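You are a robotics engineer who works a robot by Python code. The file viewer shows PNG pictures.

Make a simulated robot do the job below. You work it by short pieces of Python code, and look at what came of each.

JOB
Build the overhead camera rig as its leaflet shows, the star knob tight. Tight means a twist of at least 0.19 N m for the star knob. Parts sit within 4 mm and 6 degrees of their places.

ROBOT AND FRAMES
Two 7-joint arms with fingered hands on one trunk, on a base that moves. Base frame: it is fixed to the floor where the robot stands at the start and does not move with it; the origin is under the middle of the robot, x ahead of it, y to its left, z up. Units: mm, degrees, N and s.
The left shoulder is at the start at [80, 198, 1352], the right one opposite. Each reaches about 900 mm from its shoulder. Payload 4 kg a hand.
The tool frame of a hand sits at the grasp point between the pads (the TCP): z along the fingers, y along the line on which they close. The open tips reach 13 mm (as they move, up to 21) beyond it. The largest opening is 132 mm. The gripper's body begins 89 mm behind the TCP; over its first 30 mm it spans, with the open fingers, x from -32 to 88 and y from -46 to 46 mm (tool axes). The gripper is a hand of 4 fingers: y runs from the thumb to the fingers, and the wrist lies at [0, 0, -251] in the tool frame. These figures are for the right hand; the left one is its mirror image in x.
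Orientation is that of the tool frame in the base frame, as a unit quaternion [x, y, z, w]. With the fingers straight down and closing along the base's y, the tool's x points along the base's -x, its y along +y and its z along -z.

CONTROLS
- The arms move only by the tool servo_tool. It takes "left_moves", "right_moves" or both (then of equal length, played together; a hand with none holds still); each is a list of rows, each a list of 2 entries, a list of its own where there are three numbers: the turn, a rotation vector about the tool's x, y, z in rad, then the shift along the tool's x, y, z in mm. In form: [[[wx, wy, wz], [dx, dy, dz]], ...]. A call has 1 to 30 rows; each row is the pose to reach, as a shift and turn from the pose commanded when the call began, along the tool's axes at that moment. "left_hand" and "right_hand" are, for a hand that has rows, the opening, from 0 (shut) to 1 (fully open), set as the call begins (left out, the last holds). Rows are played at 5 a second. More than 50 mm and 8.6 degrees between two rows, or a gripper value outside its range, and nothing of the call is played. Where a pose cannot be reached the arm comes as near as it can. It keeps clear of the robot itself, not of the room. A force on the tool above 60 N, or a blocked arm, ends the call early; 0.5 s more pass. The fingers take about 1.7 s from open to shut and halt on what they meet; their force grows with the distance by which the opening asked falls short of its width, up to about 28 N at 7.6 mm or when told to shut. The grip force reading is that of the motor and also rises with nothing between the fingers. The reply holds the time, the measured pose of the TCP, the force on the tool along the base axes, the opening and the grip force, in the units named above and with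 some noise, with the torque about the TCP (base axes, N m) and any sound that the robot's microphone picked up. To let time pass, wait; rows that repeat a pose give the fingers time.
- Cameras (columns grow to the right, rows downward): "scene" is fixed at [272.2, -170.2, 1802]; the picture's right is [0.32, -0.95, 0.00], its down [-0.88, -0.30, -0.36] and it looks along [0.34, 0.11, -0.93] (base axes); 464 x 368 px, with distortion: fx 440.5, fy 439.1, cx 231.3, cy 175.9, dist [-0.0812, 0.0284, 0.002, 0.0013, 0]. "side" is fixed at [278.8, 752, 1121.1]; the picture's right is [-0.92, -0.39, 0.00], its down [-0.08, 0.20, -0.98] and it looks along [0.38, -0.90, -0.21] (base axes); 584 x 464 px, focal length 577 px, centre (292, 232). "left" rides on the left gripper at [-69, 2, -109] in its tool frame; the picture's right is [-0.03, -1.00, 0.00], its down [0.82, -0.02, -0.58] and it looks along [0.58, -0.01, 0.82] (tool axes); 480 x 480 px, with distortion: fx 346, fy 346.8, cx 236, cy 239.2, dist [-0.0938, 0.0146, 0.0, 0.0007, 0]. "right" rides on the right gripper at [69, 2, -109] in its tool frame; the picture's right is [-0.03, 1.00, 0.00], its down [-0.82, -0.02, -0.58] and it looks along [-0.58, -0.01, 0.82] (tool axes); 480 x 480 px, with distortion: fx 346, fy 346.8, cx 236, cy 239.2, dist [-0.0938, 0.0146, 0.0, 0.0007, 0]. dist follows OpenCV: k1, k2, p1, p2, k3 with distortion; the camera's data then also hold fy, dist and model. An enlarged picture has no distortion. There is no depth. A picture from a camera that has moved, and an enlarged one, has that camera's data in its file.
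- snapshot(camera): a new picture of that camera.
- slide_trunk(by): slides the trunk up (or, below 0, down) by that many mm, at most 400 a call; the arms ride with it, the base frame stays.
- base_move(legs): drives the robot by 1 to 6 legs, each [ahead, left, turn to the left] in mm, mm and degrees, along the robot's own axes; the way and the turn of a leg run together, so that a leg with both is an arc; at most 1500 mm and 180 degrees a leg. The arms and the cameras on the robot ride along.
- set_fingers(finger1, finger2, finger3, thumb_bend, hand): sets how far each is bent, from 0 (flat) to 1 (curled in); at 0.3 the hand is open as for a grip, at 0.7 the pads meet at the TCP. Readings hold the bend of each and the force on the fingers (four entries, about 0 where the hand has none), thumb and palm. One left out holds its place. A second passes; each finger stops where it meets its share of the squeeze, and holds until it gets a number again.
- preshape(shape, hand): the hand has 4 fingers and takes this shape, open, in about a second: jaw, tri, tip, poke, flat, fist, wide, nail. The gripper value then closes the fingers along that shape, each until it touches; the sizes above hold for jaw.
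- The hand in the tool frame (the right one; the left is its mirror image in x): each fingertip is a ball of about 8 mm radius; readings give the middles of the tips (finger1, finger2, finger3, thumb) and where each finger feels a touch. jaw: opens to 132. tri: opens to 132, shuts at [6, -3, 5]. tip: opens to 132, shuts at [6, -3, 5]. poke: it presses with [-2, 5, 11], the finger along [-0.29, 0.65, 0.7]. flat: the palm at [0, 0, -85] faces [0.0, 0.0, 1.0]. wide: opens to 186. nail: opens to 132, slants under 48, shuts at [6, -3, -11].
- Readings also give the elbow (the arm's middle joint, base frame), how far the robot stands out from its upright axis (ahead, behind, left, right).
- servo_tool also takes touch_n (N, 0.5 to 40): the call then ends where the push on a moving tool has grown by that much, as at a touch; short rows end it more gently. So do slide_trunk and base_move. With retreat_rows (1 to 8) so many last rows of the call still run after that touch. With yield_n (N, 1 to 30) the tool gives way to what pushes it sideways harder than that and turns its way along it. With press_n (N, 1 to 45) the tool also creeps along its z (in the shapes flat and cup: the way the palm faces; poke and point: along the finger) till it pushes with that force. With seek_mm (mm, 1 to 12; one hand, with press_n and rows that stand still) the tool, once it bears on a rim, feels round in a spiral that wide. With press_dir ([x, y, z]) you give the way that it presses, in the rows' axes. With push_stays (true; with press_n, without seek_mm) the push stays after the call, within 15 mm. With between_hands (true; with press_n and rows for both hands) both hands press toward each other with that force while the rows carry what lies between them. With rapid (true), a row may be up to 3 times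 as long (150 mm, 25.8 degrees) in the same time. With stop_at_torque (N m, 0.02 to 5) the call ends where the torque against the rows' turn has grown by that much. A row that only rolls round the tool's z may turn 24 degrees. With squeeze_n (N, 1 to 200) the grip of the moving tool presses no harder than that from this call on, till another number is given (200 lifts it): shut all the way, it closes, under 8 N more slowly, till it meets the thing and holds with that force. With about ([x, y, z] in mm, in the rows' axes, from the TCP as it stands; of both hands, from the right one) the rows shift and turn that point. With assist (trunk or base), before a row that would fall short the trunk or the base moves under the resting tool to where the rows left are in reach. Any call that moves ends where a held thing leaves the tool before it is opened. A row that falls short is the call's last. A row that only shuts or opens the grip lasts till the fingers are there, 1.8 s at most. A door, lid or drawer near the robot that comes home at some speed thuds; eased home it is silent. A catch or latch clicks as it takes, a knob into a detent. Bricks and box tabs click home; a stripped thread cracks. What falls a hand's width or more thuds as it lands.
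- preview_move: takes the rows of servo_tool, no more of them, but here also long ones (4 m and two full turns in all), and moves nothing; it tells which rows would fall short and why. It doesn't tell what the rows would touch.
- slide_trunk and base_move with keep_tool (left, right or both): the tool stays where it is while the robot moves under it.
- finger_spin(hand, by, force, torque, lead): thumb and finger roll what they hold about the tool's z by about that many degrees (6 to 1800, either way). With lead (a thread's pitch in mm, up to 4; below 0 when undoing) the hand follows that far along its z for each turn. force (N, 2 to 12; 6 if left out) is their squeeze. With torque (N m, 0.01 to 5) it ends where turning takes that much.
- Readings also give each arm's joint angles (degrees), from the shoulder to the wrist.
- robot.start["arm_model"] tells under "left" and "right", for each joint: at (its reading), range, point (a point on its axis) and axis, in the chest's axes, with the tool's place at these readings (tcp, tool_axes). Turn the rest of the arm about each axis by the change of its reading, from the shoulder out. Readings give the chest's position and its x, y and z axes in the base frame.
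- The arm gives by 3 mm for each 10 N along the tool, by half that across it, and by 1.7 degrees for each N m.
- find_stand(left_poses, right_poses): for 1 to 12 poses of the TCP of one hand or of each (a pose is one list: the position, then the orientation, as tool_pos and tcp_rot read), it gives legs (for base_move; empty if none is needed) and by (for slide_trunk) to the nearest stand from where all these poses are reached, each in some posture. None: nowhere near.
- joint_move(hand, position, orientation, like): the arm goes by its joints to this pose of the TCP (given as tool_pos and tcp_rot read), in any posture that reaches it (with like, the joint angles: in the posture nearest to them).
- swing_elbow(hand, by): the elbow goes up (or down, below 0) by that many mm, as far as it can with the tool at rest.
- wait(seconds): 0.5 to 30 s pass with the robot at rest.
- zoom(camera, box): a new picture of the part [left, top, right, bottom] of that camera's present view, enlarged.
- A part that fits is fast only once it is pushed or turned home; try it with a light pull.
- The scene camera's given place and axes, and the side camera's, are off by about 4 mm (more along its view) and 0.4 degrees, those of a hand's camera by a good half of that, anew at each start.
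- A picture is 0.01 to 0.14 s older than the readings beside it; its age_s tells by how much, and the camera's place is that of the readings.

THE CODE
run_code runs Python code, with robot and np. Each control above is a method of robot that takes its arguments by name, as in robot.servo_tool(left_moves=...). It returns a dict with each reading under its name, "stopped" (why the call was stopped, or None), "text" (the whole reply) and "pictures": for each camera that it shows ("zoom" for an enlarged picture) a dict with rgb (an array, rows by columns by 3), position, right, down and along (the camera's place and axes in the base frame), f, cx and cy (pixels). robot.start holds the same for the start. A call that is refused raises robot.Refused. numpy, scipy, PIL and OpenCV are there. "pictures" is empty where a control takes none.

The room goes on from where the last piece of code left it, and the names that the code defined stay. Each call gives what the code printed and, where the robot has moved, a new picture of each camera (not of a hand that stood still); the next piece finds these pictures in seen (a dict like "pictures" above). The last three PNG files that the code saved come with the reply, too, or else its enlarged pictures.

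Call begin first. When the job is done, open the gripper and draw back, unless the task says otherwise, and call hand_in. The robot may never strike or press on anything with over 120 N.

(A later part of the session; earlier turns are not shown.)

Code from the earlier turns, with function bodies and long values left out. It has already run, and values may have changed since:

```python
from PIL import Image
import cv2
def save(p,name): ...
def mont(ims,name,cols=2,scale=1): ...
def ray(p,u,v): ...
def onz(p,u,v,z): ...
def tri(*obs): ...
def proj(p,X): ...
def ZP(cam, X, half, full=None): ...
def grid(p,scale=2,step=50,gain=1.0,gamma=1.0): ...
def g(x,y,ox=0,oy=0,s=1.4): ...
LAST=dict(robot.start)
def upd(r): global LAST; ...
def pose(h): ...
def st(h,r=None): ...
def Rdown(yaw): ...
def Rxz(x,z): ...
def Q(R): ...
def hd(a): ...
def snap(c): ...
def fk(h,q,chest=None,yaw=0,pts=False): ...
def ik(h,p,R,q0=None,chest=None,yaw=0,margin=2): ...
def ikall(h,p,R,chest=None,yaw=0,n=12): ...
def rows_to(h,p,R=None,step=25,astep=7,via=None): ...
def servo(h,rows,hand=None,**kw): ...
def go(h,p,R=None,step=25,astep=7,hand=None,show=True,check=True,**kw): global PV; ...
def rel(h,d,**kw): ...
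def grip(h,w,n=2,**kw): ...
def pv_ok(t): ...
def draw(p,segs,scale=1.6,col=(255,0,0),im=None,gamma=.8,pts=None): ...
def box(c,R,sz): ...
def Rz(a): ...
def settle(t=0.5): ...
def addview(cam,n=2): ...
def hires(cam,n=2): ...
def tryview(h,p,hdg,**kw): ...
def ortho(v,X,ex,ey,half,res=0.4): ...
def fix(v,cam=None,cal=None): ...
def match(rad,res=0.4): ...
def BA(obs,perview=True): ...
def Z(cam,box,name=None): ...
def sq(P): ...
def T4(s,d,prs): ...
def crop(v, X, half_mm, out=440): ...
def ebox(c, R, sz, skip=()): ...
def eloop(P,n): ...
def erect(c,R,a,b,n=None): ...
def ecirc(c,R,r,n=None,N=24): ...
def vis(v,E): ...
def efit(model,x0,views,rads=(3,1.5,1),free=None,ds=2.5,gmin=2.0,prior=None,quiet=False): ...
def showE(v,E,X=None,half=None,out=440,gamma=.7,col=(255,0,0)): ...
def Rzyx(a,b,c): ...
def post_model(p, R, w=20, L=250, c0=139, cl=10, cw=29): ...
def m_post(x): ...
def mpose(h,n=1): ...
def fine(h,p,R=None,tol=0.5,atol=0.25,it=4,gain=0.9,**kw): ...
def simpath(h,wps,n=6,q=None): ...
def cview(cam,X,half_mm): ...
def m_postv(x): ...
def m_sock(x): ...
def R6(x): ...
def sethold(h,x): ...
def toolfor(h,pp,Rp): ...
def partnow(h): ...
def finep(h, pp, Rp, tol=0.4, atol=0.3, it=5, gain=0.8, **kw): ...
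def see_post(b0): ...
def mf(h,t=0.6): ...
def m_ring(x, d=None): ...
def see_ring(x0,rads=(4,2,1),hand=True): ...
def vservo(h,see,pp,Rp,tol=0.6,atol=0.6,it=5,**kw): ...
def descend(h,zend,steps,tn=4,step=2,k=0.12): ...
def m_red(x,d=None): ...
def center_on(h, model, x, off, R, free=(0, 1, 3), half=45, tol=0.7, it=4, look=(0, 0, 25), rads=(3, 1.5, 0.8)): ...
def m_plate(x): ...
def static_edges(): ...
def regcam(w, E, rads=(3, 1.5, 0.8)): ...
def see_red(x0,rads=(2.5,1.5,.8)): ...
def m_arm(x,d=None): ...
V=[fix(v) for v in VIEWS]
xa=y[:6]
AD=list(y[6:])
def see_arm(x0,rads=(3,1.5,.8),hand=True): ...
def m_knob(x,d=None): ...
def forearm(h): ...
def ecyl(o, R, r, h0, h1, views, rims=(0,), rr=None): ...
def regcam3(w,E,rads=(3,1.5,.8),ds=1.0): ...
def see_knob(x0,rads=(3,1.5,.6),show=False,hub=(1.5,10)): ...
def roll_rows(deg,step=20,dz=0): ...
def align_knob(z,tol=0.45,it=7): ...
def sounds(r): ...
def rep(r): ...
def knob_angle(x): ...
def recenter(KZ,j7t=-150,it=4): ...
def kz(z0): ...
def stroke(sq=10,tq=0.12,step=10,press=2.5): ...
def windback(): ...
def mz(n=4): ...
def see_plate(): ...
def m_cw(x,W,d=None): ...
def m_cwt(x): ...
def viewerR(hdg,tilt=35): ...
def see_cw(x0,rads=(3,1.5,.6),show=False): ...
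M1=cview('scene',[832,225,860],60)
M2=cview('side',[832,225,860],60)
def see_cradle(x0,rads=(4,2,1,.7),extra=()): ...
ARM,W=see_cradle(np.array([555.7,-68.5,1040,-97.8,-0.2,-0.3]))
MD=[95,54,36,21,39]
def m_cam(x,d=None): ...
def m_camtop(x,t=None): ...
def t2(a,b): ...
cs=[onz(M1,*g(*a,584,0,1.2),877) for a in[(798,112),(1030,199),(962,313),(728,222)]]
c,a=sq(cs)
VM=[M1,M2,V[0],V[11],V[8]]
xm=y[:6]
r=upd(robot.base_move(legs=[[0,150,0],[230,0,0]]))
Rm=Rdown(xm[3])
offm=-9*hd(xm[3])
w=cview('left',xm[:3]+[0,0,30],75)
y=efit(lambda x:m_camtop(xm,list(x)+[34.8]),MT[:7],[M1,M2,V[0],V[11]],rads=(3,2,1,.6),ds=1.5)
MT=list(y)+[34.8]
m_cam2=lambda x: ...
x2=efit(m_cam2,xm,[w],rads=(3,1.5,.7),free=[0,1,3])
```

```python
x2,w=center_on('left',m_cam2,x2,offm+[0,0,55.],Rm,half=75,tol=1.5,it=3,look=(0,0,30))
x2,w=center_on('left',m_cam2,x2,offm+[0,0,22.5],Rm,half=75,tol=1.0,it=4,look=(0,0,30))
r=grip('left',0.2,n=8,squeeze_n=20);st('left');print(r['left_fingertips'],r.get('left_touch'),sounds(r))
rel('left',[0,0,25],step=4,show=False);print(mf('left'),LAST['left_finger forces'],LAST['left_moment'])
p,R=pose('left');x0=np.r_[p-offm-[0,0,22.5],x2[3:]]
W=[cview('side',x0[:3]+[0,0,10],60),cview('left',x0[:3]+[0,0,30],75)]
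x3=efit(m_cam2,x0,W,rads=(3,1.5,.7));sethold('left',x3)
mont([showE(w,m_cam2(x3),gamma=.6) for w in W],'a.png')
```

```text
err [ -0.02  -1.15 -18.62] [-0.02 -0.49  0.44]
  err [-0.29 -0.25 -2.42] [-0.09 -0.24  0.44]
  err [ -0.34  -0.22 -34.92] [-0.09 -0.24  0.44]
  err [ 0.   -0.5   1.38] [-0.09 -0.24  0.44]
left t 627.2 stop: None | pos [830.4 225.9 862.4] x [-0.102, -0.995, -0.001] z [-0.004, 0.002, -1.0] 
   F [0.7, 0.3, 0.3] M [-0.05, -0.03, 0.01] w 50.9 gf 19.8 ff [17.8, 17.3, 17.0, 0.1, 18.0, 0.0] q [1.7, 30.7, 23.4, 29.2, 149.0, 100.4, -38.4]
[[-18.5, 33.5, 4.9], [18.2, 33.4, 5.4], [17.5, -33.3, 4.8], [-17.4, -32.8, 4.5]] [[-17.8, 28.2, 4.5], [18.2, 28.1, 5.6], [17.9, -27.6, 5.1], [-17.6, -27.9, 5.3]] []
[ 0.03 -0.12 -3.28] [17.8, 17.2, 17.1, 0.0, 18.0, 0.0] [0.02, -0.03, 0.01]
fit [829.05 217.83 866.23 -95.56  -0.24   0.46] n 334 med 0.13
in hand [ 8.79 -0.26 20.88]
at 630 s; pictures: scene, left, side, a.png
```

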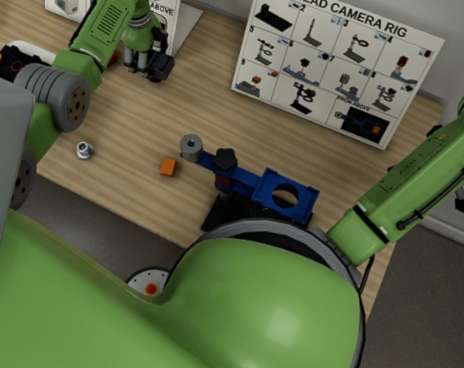

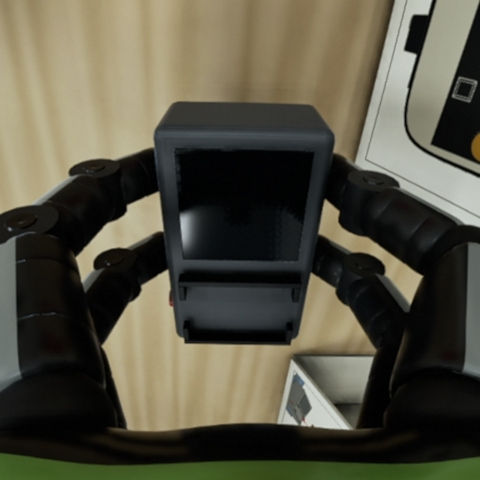

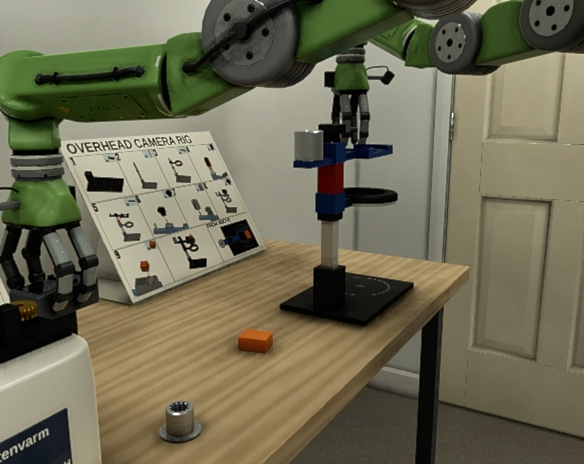

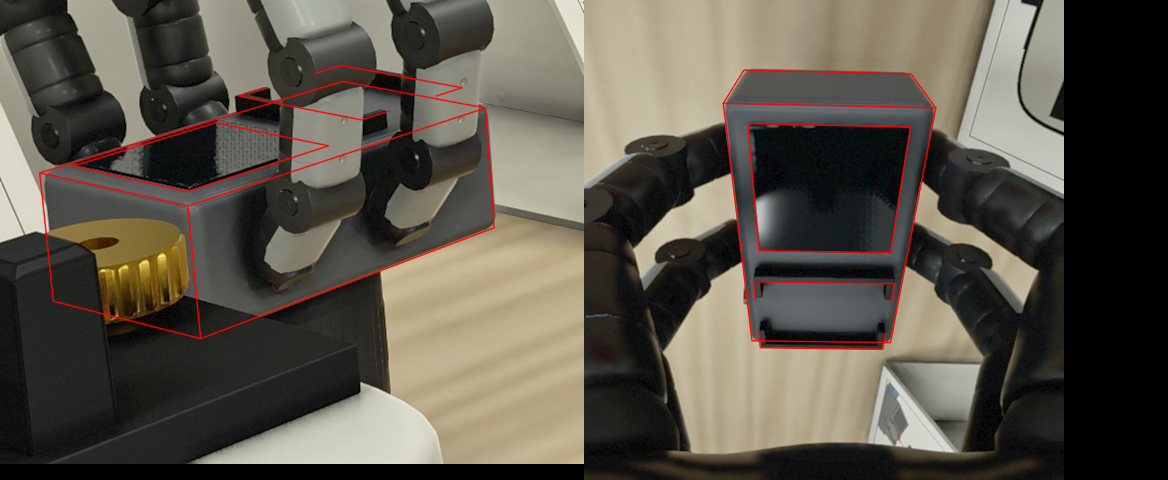

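```python
go('left',[815,222,1020],None,step=15,show=False)
upd(robot.slide_trunk(by=1429-LAST['chest position'][2]))
go('left',[815,215,1190],None,step=15)
r=upd(robot.base_move(legs=[[-230,0,0],[0,-170,0]]));print(r['stopped'],r['robot x, y, heading'],r['chest position']);st('left')
ARM,W=see_cradle(ARM,(2,1,.7))
def m_hole(x): return ecirc(ARM[:3]+R6(ARM)@[x[0],x[1],x[2]],R6(ARM),x[3],N=24)
def m_in(x):
    c=ARM[:3]+R6(ARM)@[x[0],0,AD[9]];return erect(c,R6(ARM),x[1],x[2])[1::2]
def m_hole0(x): return ecirc(xa[:3]+R6(xa)@[x[0],x[1],x[2]],R6(xa),x[3],N=24)
hl=efit(m_hole0,[120,0,8,24],[V[i] for i in(1,2,5,8,10,13,14)],rads=(2,1,.6),ds=1.5)
c1=crop(V[1],xa[:3]+R6(xa)[:,0]*120,70,700)
Ra_=R6(xa);im=draw(c1,[[xa[:3]+Ra_@[120+a*47.5,b*27.5,15] for a,b in[(1,1),(1,-1),(-1,-1),(-1,1),(1,1)]]]+[[e[0],e[1]] for e in m_hole0(hl)],1)
Image.fromarray(im).save('a.png')
```

```text
left t 635.6 stop: None | pos [ 812.3  214.9 1191.2] x [-0.102, -0.995, 0.0] z [-0.006, 0.0, -1.0] 
   F [-0.1, 0.0, -3.1] M [0.04, -0.01, 0.01] w 50.5 gf 19.9 ff [17.7, 17.2, 17.0, 0.1, 17.8, 0.0] q [0.5, 26.2, 76.1, 12.8, 114.3, 154.4, -71.9]
None [-24.1, -158.2, -0.1] [-21.2, -155.2, 1426.1]
left t 638.7 stop: None | pos [ 580.7   46.8 1191.1] x [-0.1, -0.995, 0.006] z [-0.0, -0.006, -1.0] 
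   F [-0.8, 0.0, -3.8] M [0.01, -0.02, 0.01] w 50.5 gf 19.7 ff [17.7, 17.2, 17.0, 0.0, 17.9, 0.0] q [0.6, 26.0, 76.2, 13.1, 114.6, 154.3, -71.8]
fit [ 555.9   -69.59 1040.13  -97.89   -0.41   -0.54] n 576 med 0.13
fit [120.07  -0.17   7.16  24.4 ] n 524 med 0.12
at 639 s; pictures: scene, right, left, side, a.png
```

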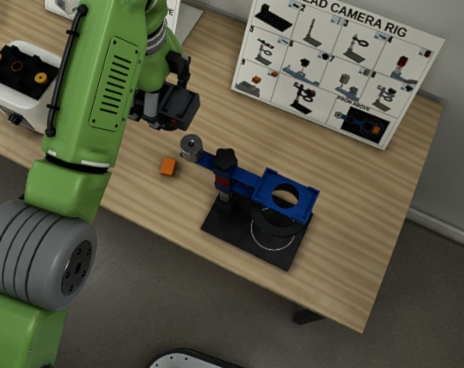

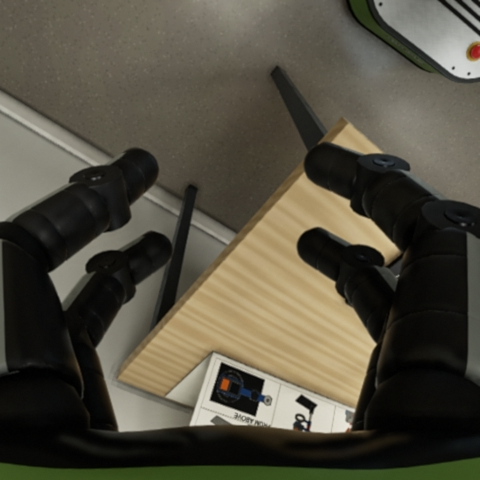

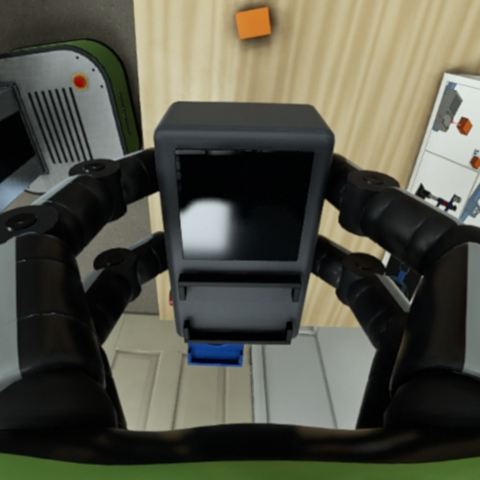

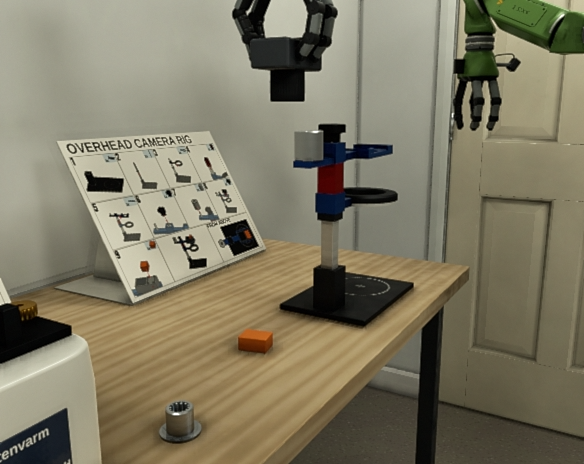

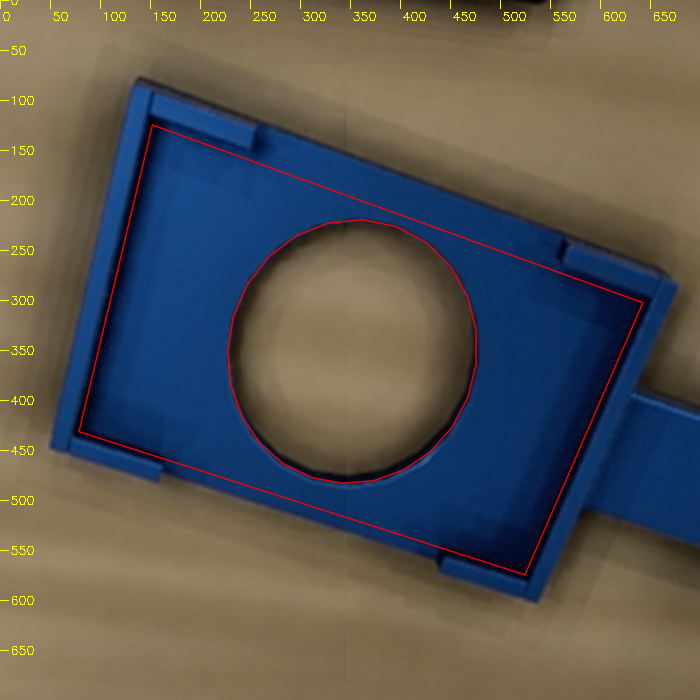

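```python
go('right',[430,-430,1075],Rdown(-155),show=False,hand=0.8)
go('right',[390,-270,1035],viewerR(27),step=15,show=False)
def cam_target(h): return ARM[:3]+R6(ARM)@[120,0,h]
RC=R6(ARM)
tp,tR=toolfor('left',cam_target(125),RC);go('left',tp,tR,step=15,show=False)
tp,tR=toolfor('left',cam_target(68),RC);go('left',tp,tR,step=10,touch_n=4)
def see_cam(x0,rads=(3,1.5,.7),show=False):
    c=(x0[:3]+cam_target(7))/2+[0,0,8]
    wr=cview('right',c,70);ws=cview('side',c,55);wsc=cview('scene',c,70)
    wr,d=regcam3(wr,m_arm(ARM),ds=2)
    W=[ws,wr];m=lambda x:m_cam(x,[94.6,55.2,34.4,0,0])+ecyl(x[:3],R6(x),LR,-36,-3,W,rims=())
    x=efit(m,x0,W,rads=rads,ds=2)
    if show: mont([showE(w,m(x)+m_arm(ARM),gamma=.6) for w in W+[wsc]],'a.png');print('cam shift',d)
    return x,W
LR=21.
x,W=see_cam(partnow('left'),(4,2,1,.7),show=True);print(partnow('left'),cam_target(68))
```

```text
!! off by 3.438022687534245
  !! off by 3.7429934544425962
left t 650.7 stop: None | pos [ 540.9 -179.2 1129.4] x [-0.14, -0.99, 0.018] z [-0.015, -0.016, -1.0] 
   F [-0.5, -0.1, -4.1] M [0.05, -0.03, -0.03] w 50.5 gf 19.7 ff [17.7, 17.3, 16.9, 0.0, 17.8, 0.0] q [-23.6, 22.5, 65.2, 24.3, 121.8, 147.1, -43.4]
fit [ 539.05 -187.99 1107.43  -98.27   -0.21   -0.26] n 205 med 0.13
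cam shift [-0.15 -0.12 -0.54]
[ 539.61 -188.27 1108.68  -97.75   -0.66   -0.55] [ 539.99 -187.88 1109.25]
at 651 s; pictures: scene, right, left, side, a.png
```

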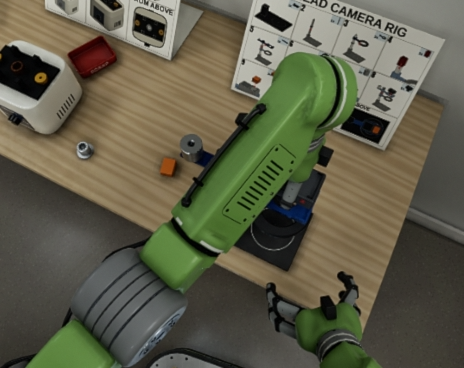

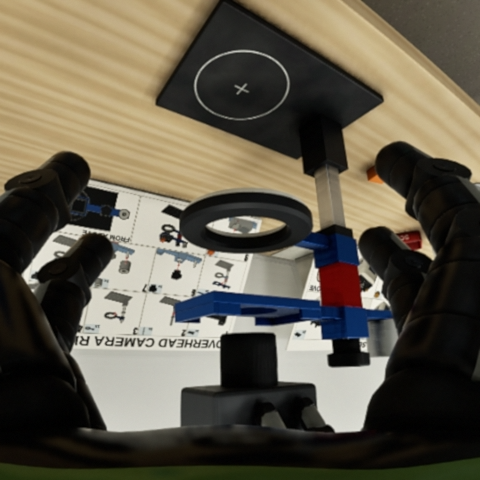

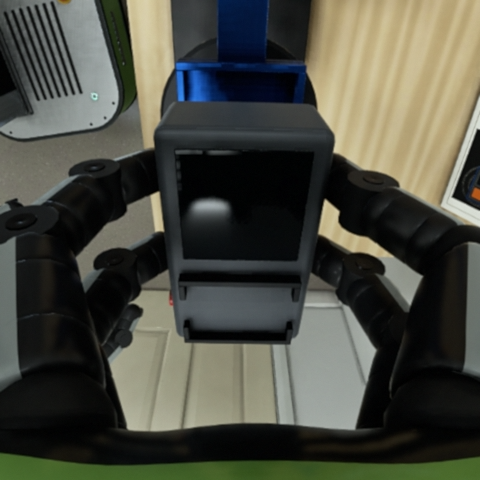

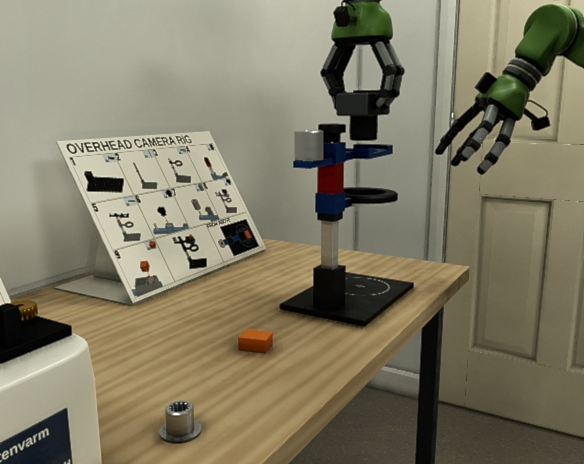

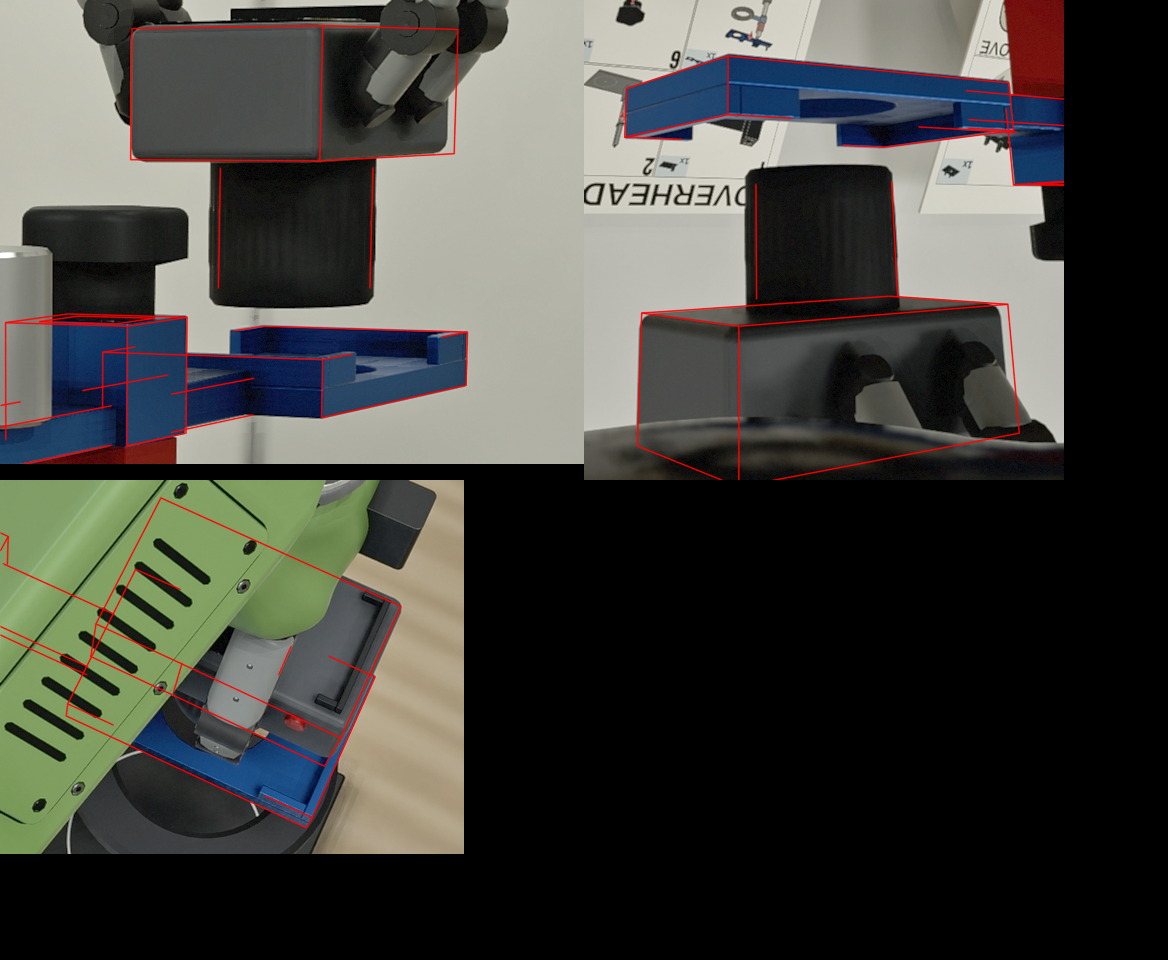

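```python
def m_camr(x,W,lr,h0=-36,h1=-3):
    R=R6(x);o=np.array(x[:3]);E=ecyl(o,R,lr,h0,h1,W,rims=())
    # straight parts of the rounded body's outline: bottom and top long edges, and corner outlines (radius 3)
    for w_,o_ in zip(W,W[::-1]):
        n=(w_['position']-o)/np.linalg.norm(w_['position']-o)-(o_['position']-o)/np.linalg.norm(o_['position']-o)
        t=w_['position']-o;t-=R[:,2]*(t@R[:,2]);t/=np.linalg.norm(t);s=np.cross(R[:,2],t)
        for sg in(1,-1):
            c=max([R@[a*(47.5-3),b*(27.8-3),0] for a in(1,-1) for b in(1,-1)],key=lambda c:sg*(c@s))+sg*s*3
            E.append((o+c+R[:,2]*5,o+c+R[:,2]*29,[n]))
    return E
y=efit(lambda x:ecyl(x[:3],R6(x),x[6],-36,-3,W,rims=())+ecyl(x[:3],R6(x),x[6],-40.7,-40,W,rims=(-40.7,),rr=x[6]-1.5)[2:8],np.r_[partnow('left'),22.5],W,rads=(3,1.5,.6),free=[0,1,2,6],ds=1.5);LR=y[6]
y2=efit(lambda x:m_camr(x,W,LR)[4:],y[:6],W,rads=(3,1.5,.6),free=[0,1],ds=1.5)
y3=efit(lambda x:m_camr(x,W,LR),y[:6],W,rads=(3,1.5,.6),free=[0,1,3,4,5],ds=1.5)
mont([showE(w,m_camr(y3,W,LR),gamma=.6) for w in W],'a.png')
```

```text
fit [ 540.4  -188.92 1107.85  -97.75   -0.66   -0.55   22.95] n 114 med 0.09
fit [ 540.5  -188.84 1107.85  -97.75   -0.66   -0.55] n 48 med 0.08
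fit [ 540.44 -188.87 1107.85  -97.91   -0.73   -0.71] n 133 med 0.07
at 651 s; pictures: a.png
```

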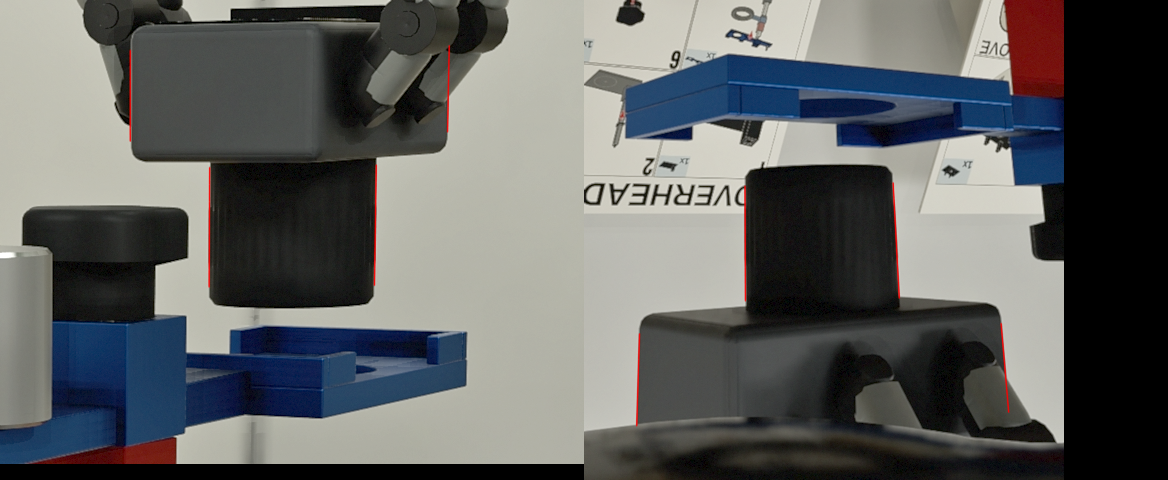

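```python
def see_cam(x0,rads=(2.5,1.3,.6),show=False):
    c=(x0[:3]+cam_target(7))/2+[0,0,3]
    wr=cview('right',c,70);ws=cview('side',c,55)
    wr,d=regcam3(wr,m_arm(ARM),ds=2)
    W=[ws,wr];hh=(R6(ARM).T@(x0[:3]-ARM[:3]))[2]
    h0,h1=(-36,-3) if hh>58 else ((-(hh-19),-3) if hh>35 else (-37,-(hh+6)))
    def m(x):
        R=R6(x);o=np.array(x[:3])
        top=[(o+R@[a,-22,34.6],o+R@[a,22,34.6],[-R[:,0]]) for a in(-45,)]
        return m_camr(x,W,LR,h0,h1)+top
    x=efit(m,x0,W,rads=rads,ds=1.5,free=[0,1,2])
    if show: mont([showE(w,m(x)+m_arm(ARM),gamma=.6) for w in W],'a.png');print('cam shift',d)
    return x,W
sethold('left',y3)
x,W=vservo('left',see_cam,cam_target(52),RC,tol=0.7,atol=0.6,it=6,touch_n=3)
if np.linalg.norm(x[:2]-cam_target(52)[:2])<1.2:
    r=descend('left',cam_target(20)[2],[14,18],tn=2.5,step=2)
x,W=see_cam(partnow('left'),show=True);print(x[:3]-cam_target(20))
```

```text
in hand [ 9.25 -1.17 21.7 ]
fit [ 540.45 -188.98 1107.86  -97.92   -0.73   -0.71] n 135 med 0.08
in hand [ 9.36 -1.2  21.7 ]
  visual err [ 0.6  -0.97 14.6 ] [-0.12  0.34 -0.04]
finep 0 err [ 0.8  -0.49  0.96] ang [ 0.08 -0.24 -0.12]
fit [ 539.97 -187.84 1094.64  -98.01   -0.18   -0.43] n 156 med 0.08
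in hand [ 8.8  -0.42 21.28]
  visual err [0.11 0.18 1.38] [ 0.08 -0.24 -0.12]
  F [-0.01 -0.04 -3.47] M [0.02, 0.0, -0.02] part [ 539.37 -186.84 1079.84  -98.01   -0.18   -0.43]
  F [ 0.5   0.02 -3.03] M [0.05, 0.02, 0.01] part [ 540.57 -187.14 1062.84  -98.01   -0.18   -0.43]
fit [ 540.71 -187.91 1063.03  -98.01   -0.18   -0.43] n 76 med 0.07
cam shift [-0.15 -0.1  -0.5 ]
[1.12 0.37 1.77]
at 658 s; pictures: scene, left, side, a.png
```

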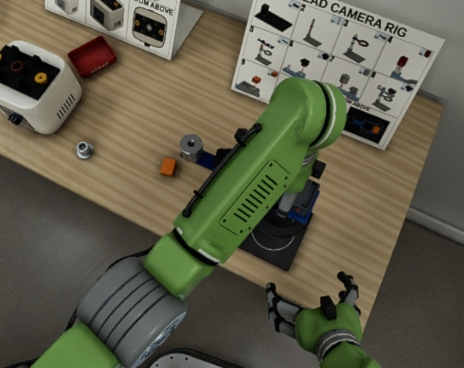

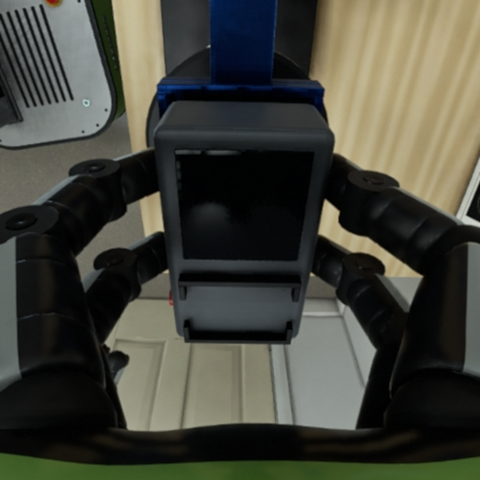

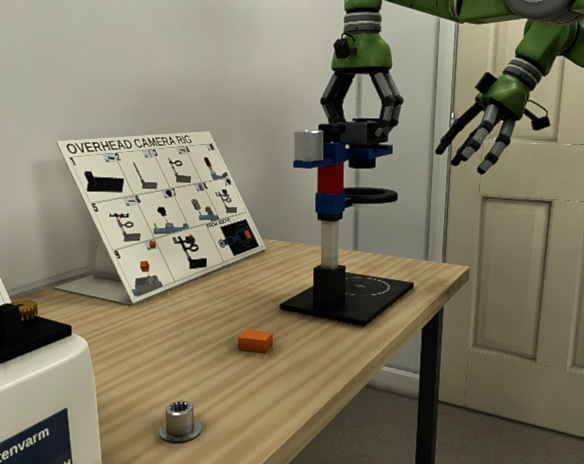

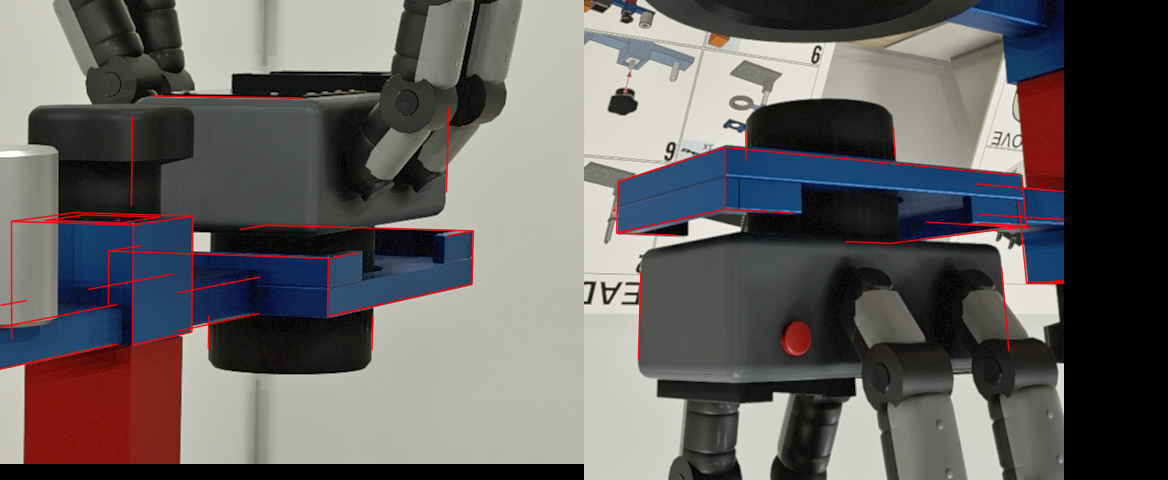

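```python
sethold('left',x)
x,W=vservo('left',see_cam,cam_target(18),RC,tol=0.6,atol=0.6,it=6,touch_n=2.5)
print(mf('left'))
r=descend('left',cam_target(1)[2],[7,5,3,3],tn=2.5,step=1.2)
A2,W=see_cradle(ARM,(5,3,1.5,.7));print(A2)
wr=cview('right',cam_target(15),70);mont([W[1],np.rot90(wr['rgb'],2)],'a.png')
```

```text
in hand [ 9.55 -0.67 21.1 ]
fit [ 540.77 -188.01 1063.02  -98.02   -0.18   -0.43] n 68 med 0.06
in hand [ 9.64 -0.74 21.1 ]
  visual err [1.19 0.29 3.76] [ 0.08 -0.24 -0.12]
finep 0 err [-0.71 -0.61 -0.64] ang [ 0.08 -0.24 -0.12]
fit [ 539.47 -188.74 1058.6   -98.02   -0.18   -0.43] n 80 med 0.07
in hand [ 9.39 -1.32 21.12]
  visual err [-0.1  -0.44 -0.65] [ 0.08 -0.24 -0.12]
[-0.06  0.13 -3.34]
  F [-0.16  0.25 -3.13] M [0.0, 0.02, -0.02] part [ 539.07 -188.84 1052.1   -98.02   -0.18   -0.43]
left t 664.0 stop: stopped in row 5 (left hand): the force on the tool changed by as much as was asked; the commanded pose now lies on the row's line, as far along as the tool got | pos [ 539.5 -178.9 1069.2] x [-0.141, -0.99, 0.01] z [-0.005, -0.01, -1.0] 
   F [-0.1, 0.0, -2.2] M [0.05, -0.05, -0.03] w 50.5 gf 20.0 ff [17.6, 17.2, 17.0, 0.0, 17.9, 0.0] q [-23.8, 18.8, 57.0, 32.5, 127.8, 138.5, -36.9]
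  F [ 0.01 -0.43 -2.04] M [0.03, -0.03, 0.01] part [ 539.28 -188.58 1048.08  -98.02   -0.19   -0.26]
fit [ 555.38  -69.81 1039.31  -98.     -1.39    0.15] n 447 med 0.17
[ 555.38  -69.81 1039.31  -98.     -1.39    0.15]
at 665 s; pictures: scene, left, side, a.png
```

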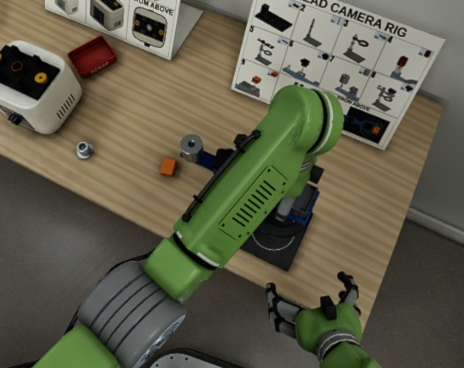

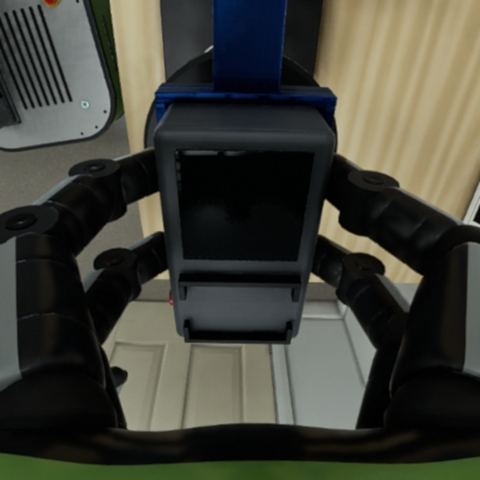

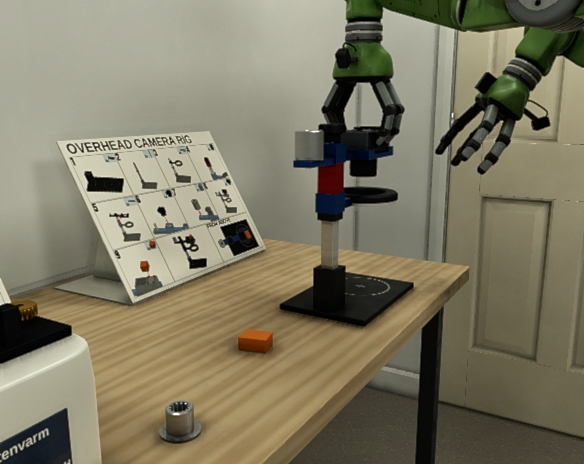

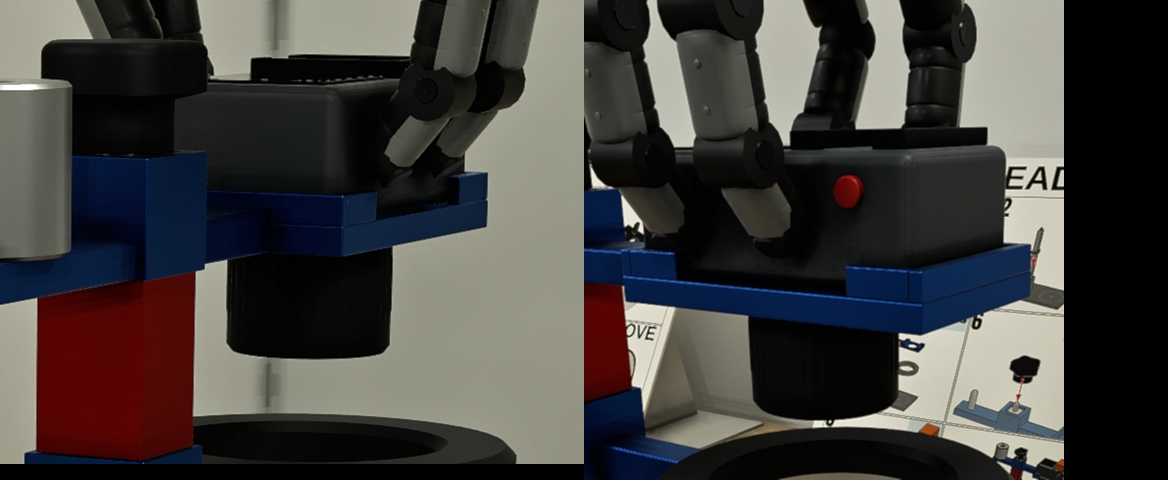

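```python
for k in range(6):
    F=mf('left');print(F,partnow('left')[2])
    if F[2]>-0.6: break
    rel('left',[0,0,-1.2],show=False,check=False)
r=grip('left',0.56,n=4);print(sounds(r))
rel('left',[0,0,70],step=8,touch_n=3,show=False)
go('left',[560,-60,1170],None,show=False);go('left',[560,150,1150],None,show=False)
ARM,W=see_cradle(np.array([555.7,-70.8,1040.2,-98,-0.2,1.3]),(3,1.5,.7))
Wc=[cview('scene',cam_target(40),65),cview('side',cam_target(30),55),cview('right',cam_target(20),70)]
CAM=efit(m_camtop,np.r_[cam_target(7.3),ARM[3:]],Wc[:2],rads=(2.5,1.3,.6),free=[0,1,2,3],ds=1.5);print(R6(ARM).T@(CAM[:3]-ARM[:3]),CAM[3]-ARM[3])
def m_bat(x,d=None):
    L,Wd,H=BD if d is None else d;R=R6(x);return ebox(np.array(x[:3])+R[:,2]*H/2,R,[L,Wd,H])
Wb=[cview('side',[603.7,93.6,810],35),cview('scene',[603.7,93.6,810],35),V[11],V[12]]
y=efit(lambda x:m_bat(x[:6],x[6:]),[603.7,93.8,801,6.9,0,0,38.5,30,19],Wb,rads=(2,1,.6),free=[0,1,3,6,7,8],ds=1.5);xb=y[:6];BD=list(y[6:])
mont([showE(Wc[0],m_camtop(CAM),gamma=.6),showE(Wc[1],m_camtop(CAM),gamma=.6),showE(Wb[0],m_bat(xb)),showE(Wb[1],m_bat(xb))],'a.png')
```

```text
[ 0.13 -0.23 -1.69] 1048.0763401948327
[ 0.06 -1.17 -0.09] 1048.0763401948327
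[]
  !! off by 3.337663853655732
fit [ 555.38  -71.25 1040.15  -97.91   -0.15    1.6 ] n 486 med 0.13
fit [ 537.56 -189.42 1048.39  -97.74   -0.15    1.6 ] n 169 med 0.08
[119.22  -1.42  11.57] 0.16812304455044114
fit [603.61  94.7  801.     6.01   0.     0.    39.28  29.19  19.28] n 482 med 0.09
at 677 s; pictures: scene, left, side, a.png
```

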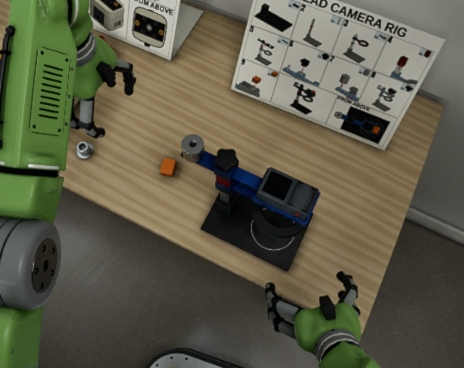

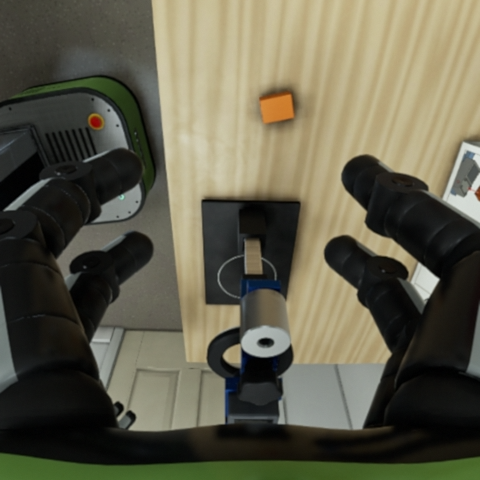

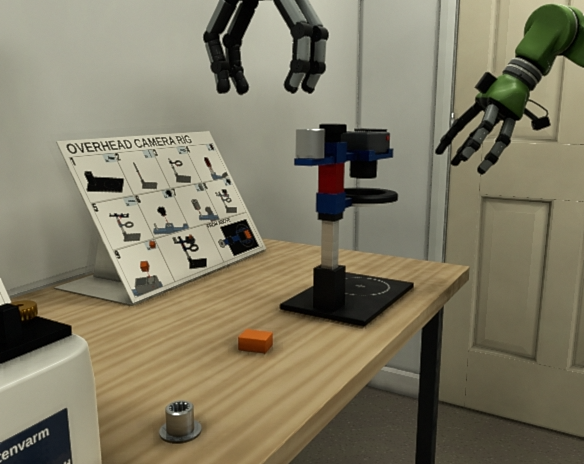

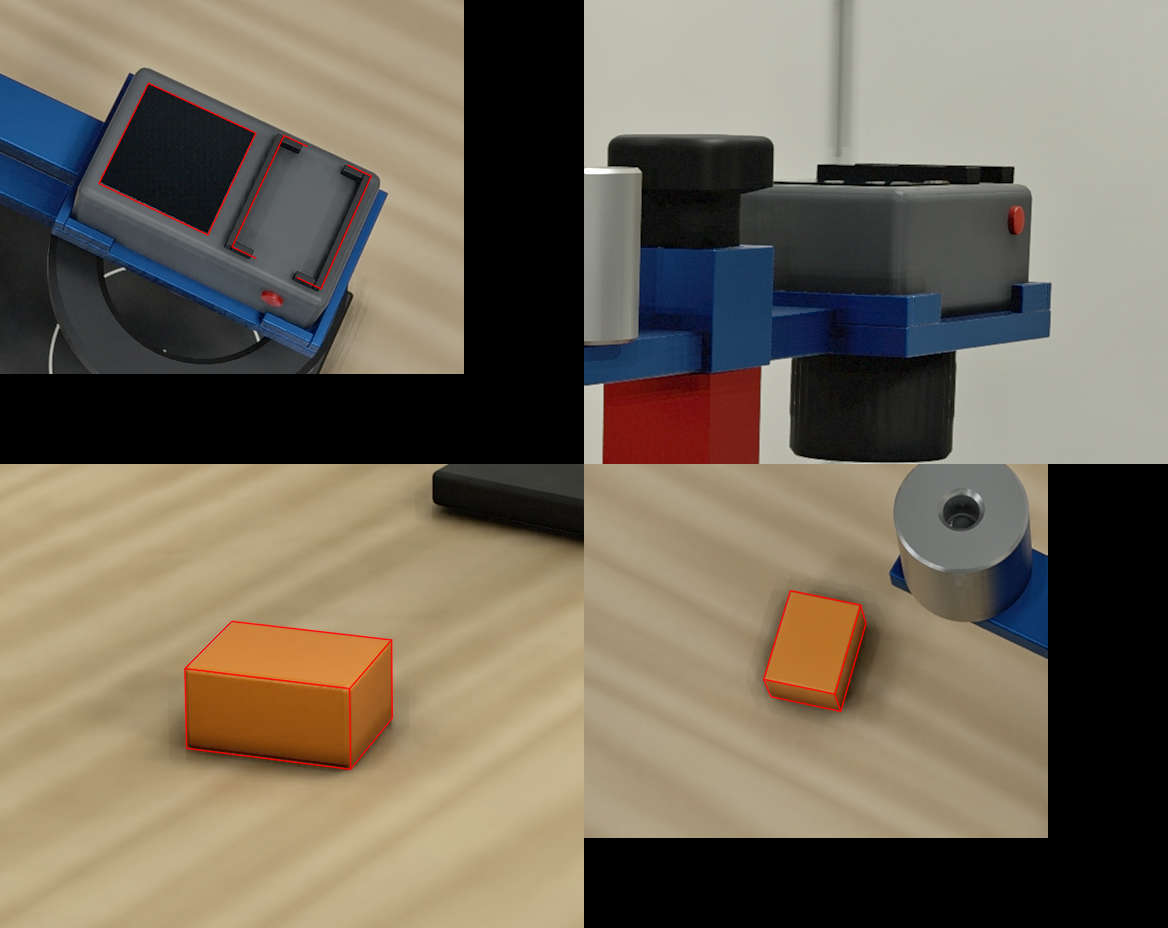

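```python
wr,d=regcam3(Wc[2],m_arm(ARM),ds=2);W=[Wc[1],wr]
def m_cam3(x):
    R=R6(x);o=np.array(x[:3])
    return m_camr(x,W,LR,-37,-13)+ecyl(o,R,LR,-40.7,-40,W,rims=(-40.7,),rr=LR-1.5)[2:8]+[(o+R@[-45,-22,34.6],o+R@[-45,22,34.6],[-R[:,0]])]
CAM=efit(m_cam3,np.r_[cam_target(7.3),ARM[3:]],W,rads=(2.5,1.3,.6),free=[0,1,2],ds=1.5);print(R6(ARM).T@(CAM[:3]-ARM[:3]))
ws=cview('scene',CAM[:3]+R6(CAM)@[26,0,38],25)
C2_=efit(m_camtop,CAM,[Wc[0]],rads=(2,1,.6),free=[0,1,3],ds=1.5);print(R6(ARM).T@(C2_[:3]-ARM[:3]),C2_[3]-ARM[3])
# shoe from straight above
def orthoc(v,o,R,half,res=0.1):
    t=np.arange(-half,half,res);a,b=np.meshgrid(t,t);P=o+a.reshape(-1,1)*R[:,0]-b.reshape(-1,1)*R[:,1]
    uv=proj(v,P).reshape(len(t),len(t),2).astype(np.float32)
    im=cv2.remap((255*(v['rgb']/255.)**.55).astype(np.uint8),uv[...,0],uv[...,1],cv2.INTER_CUBIC)
    for k in range(-int(half//5)*5,int(half),5):
        p=int((k+half)/res);cv2.line(im,(p,0),(p,8),(255,255,0));cv2.putText(im,str(k),(p-8,20),0,.35,(255,255,0));cv2.line(im,(0,p),(8,p),(255,255,0));cv2.putText(im,str(-k),(10,p+4),0,.35,(255,255,0))
    return im
mont([orthoc(ws,C2_[:3]+R6(C2_)@[26,0,39.4],R6(C2_),30),showE(W[0],m_cam3(CAM),gamma=.6)],'a.png')
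```

```text
fit [ 538.43 -189.46 1046.03  -97.91   -0.15    1.6 ] n 132 med 0.06
[119.21  -0.55   9.21]
fit [ 538.47 -189.55 1046.03  -97.85   -0.15    1.6 ] n 164 med 0.11
[119.29  -0.5    9.22] 0.05770942151477243
at 677 s; pictures: a.png
```

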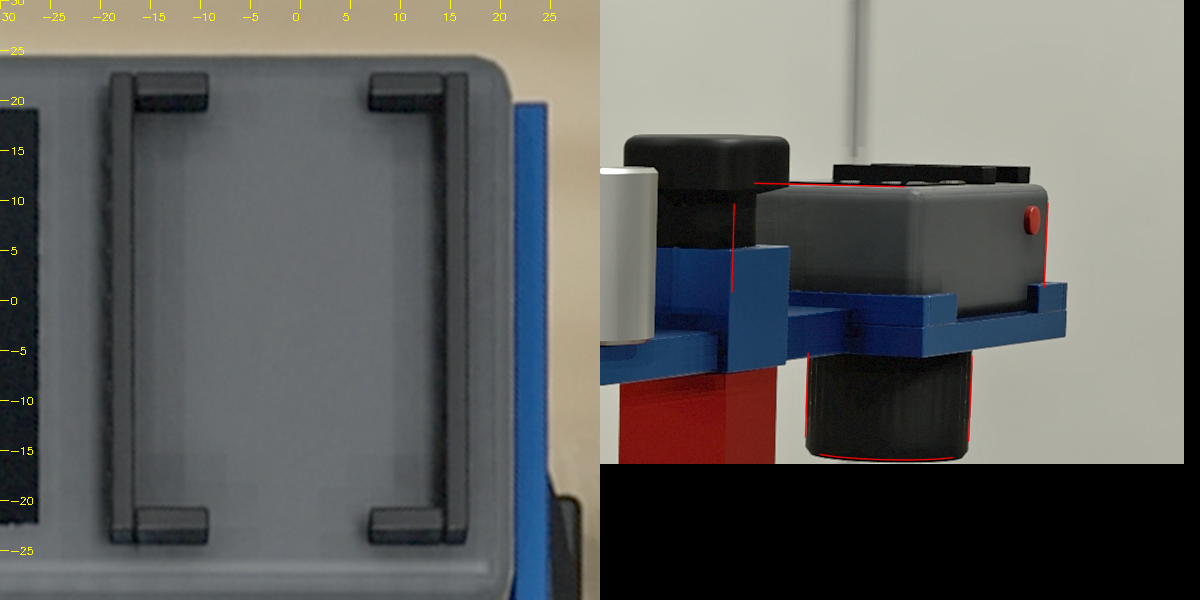

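```python
SH=np.r_[C2_[:3]+R6(C2_)@[25.0,-0.15,34.6],C2_[3:]];print(SH)
go('right',[420,-400,1070],Rdown(-155),show=False,hand=0.4);go('right',[420,-540,1085],Rdown(-150),show=False)
r=upd(robot.base_move(legs=[[30,130,0]]));print(r['stopped'],r['robot x, y, heading'],r['chest position'])
Rb=Rdown(xb[3])
go('left',[590,220,1090],Rb,hand=0.36,show=False)
upd(robot.slide_trunk(by=-40))
go('left',[605,170,930],Rb,step=15,show=False)
go('left',[604,125,880],Rb,step=10,show=False);forearm('left')
go('left',[xb[0],xb[1],865],Rb,step=5,touch_n=3);forearm('left')
```

```text
[ 534.86 -215.26 1079.92  -97.85   -0.15    1.6 ]
None [4.8, -31.4, -0.2] [7.7, -26.5, 1426.1]
  !! off by 3.3999999999999906
slope -3.8 elbow [295.2, 152.1, 1149.8] chest [8.5, -30.6, 1394.9]
left t 692.7 stop: None | pos [603.1  95.1 865.2] x [0.995, 0.102, -0.002] z [-0.002, -0.002, -1.0] 
   F [-0.2, -0.9, 0.3] M [-0.02, 0.01, 0.01] w 48.1 gf 0.1 ff [0.1, 0.0, 0.0, 0.0, 0.0, 0.0] q [-7.8, 24.8, 19.7, 46.8, 144.2, 110.9, 67.6]
slope -1.2 elbow [298.9, 137.2, 1148.2] chest [8.5, -30.7, 1394.9]
at 693 s; pictures: scene, right, left, side
```

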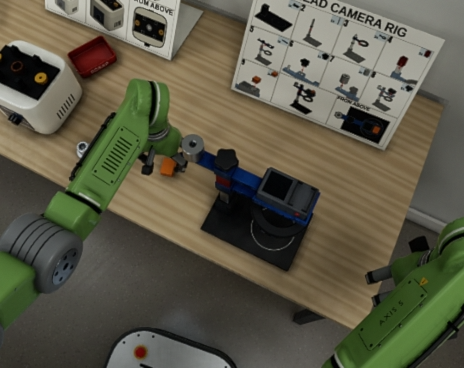

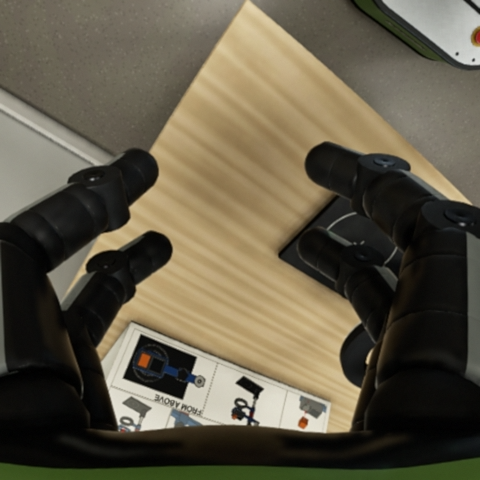

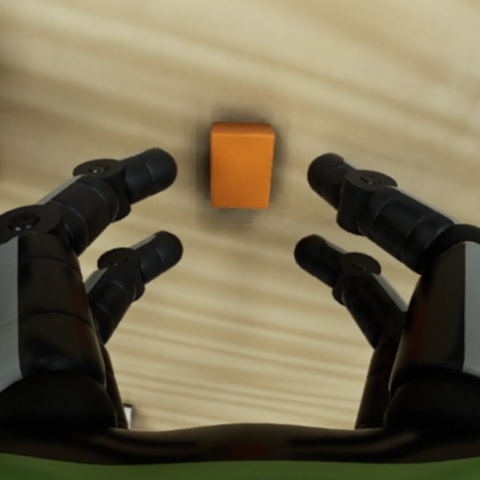

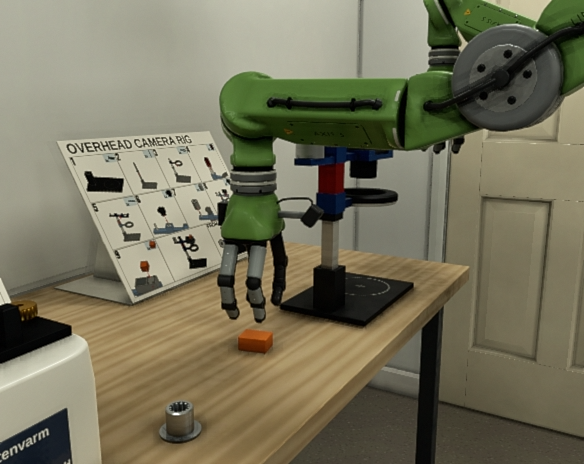

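```python
x2,w=center_on('left',m_bat,xb,np.array([0,0,45.]),Rb,half=40,tol=1.5,it=3,look=(0,0,12))
x2,w=center_on('left',m_bat,x2,np.array([0,0,19.]),Rb,half=40,tol=0.8,it=7,look=(0,0,12))
r=grip('left',0.1,n=8,squeeze_n=9);st('left');print(r['left_fingertips'],r.get('left_touch'),sounds(r))
rel('left',[0,0,25],step=4,show=False);print(mf('left'),LAST['left_finger forces'])
p,R=pose('left');x0=np.r_[p-[0,0,19],x2[3:]]
W=[cview('side',x0[:3]+[0,0,10],35),cview('left',x0[:3]+[0,0,12],40)]
x3=efit(m_bat,x0,W,rads=(3,1.5,.7),ds=1.5);sethold('left',x3)
mont([showE(w,m_bat(x3)) for w in W],'a.png')
```

```text
err [  0.03   0.06 -19.2 ] [ 0.12 -0.11  0.17]
  err [ 1.03 -1.    0.6 ] [0.23 0.01 0.17]
  err [  1.08  -0.96 -25.4 ] [0.23 0.01 0.17]
  err [-1.07  2.24 -0.2 ] [0.23 0.01 0.17]
  err [ 0.54 -0.19 -0.9 ] [0.23 0.01 0.17]
left t 699.9 stop: None | pos [603.3  95.3 820.8] x [0.995, 0.102, -0.0] z [0.0, -0.004, -1.0] 
   F [-0.6, -0.2, 0.3] M [-0.01, -0.01, 0.01] w 27.8 gf 9.3 ff [7.1, 7.7, 7.5, 0.1, 7.2, 0.0] q [-7.7, 29.7, 11.8, 41.5, 149.6, 99.5, 72.9]
[[-17.9, 21.5, 5.4], [18.2, 19.6, 4.8], [17.9, -21.4, 5.2], [-17.5, -20.4, 4.6]] [[-18.3, 15.4, 4.5], [18.0, 15.7, 5.3], [18.3, -14.6, 4.5], [-17.6, -15.4, 5.0]] []
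[-0.05  0.06 -0.58] [7.1, 7.6, 7.6, 0.0, 7.2, 0.0]
fit [603.01  95.03 827.25   6.69   0.29  -0.18] n 248 med 0.13
in hand [-1.38 -0.24 17.84]
at 702 s; pictures: scene, left, side, a.png
```

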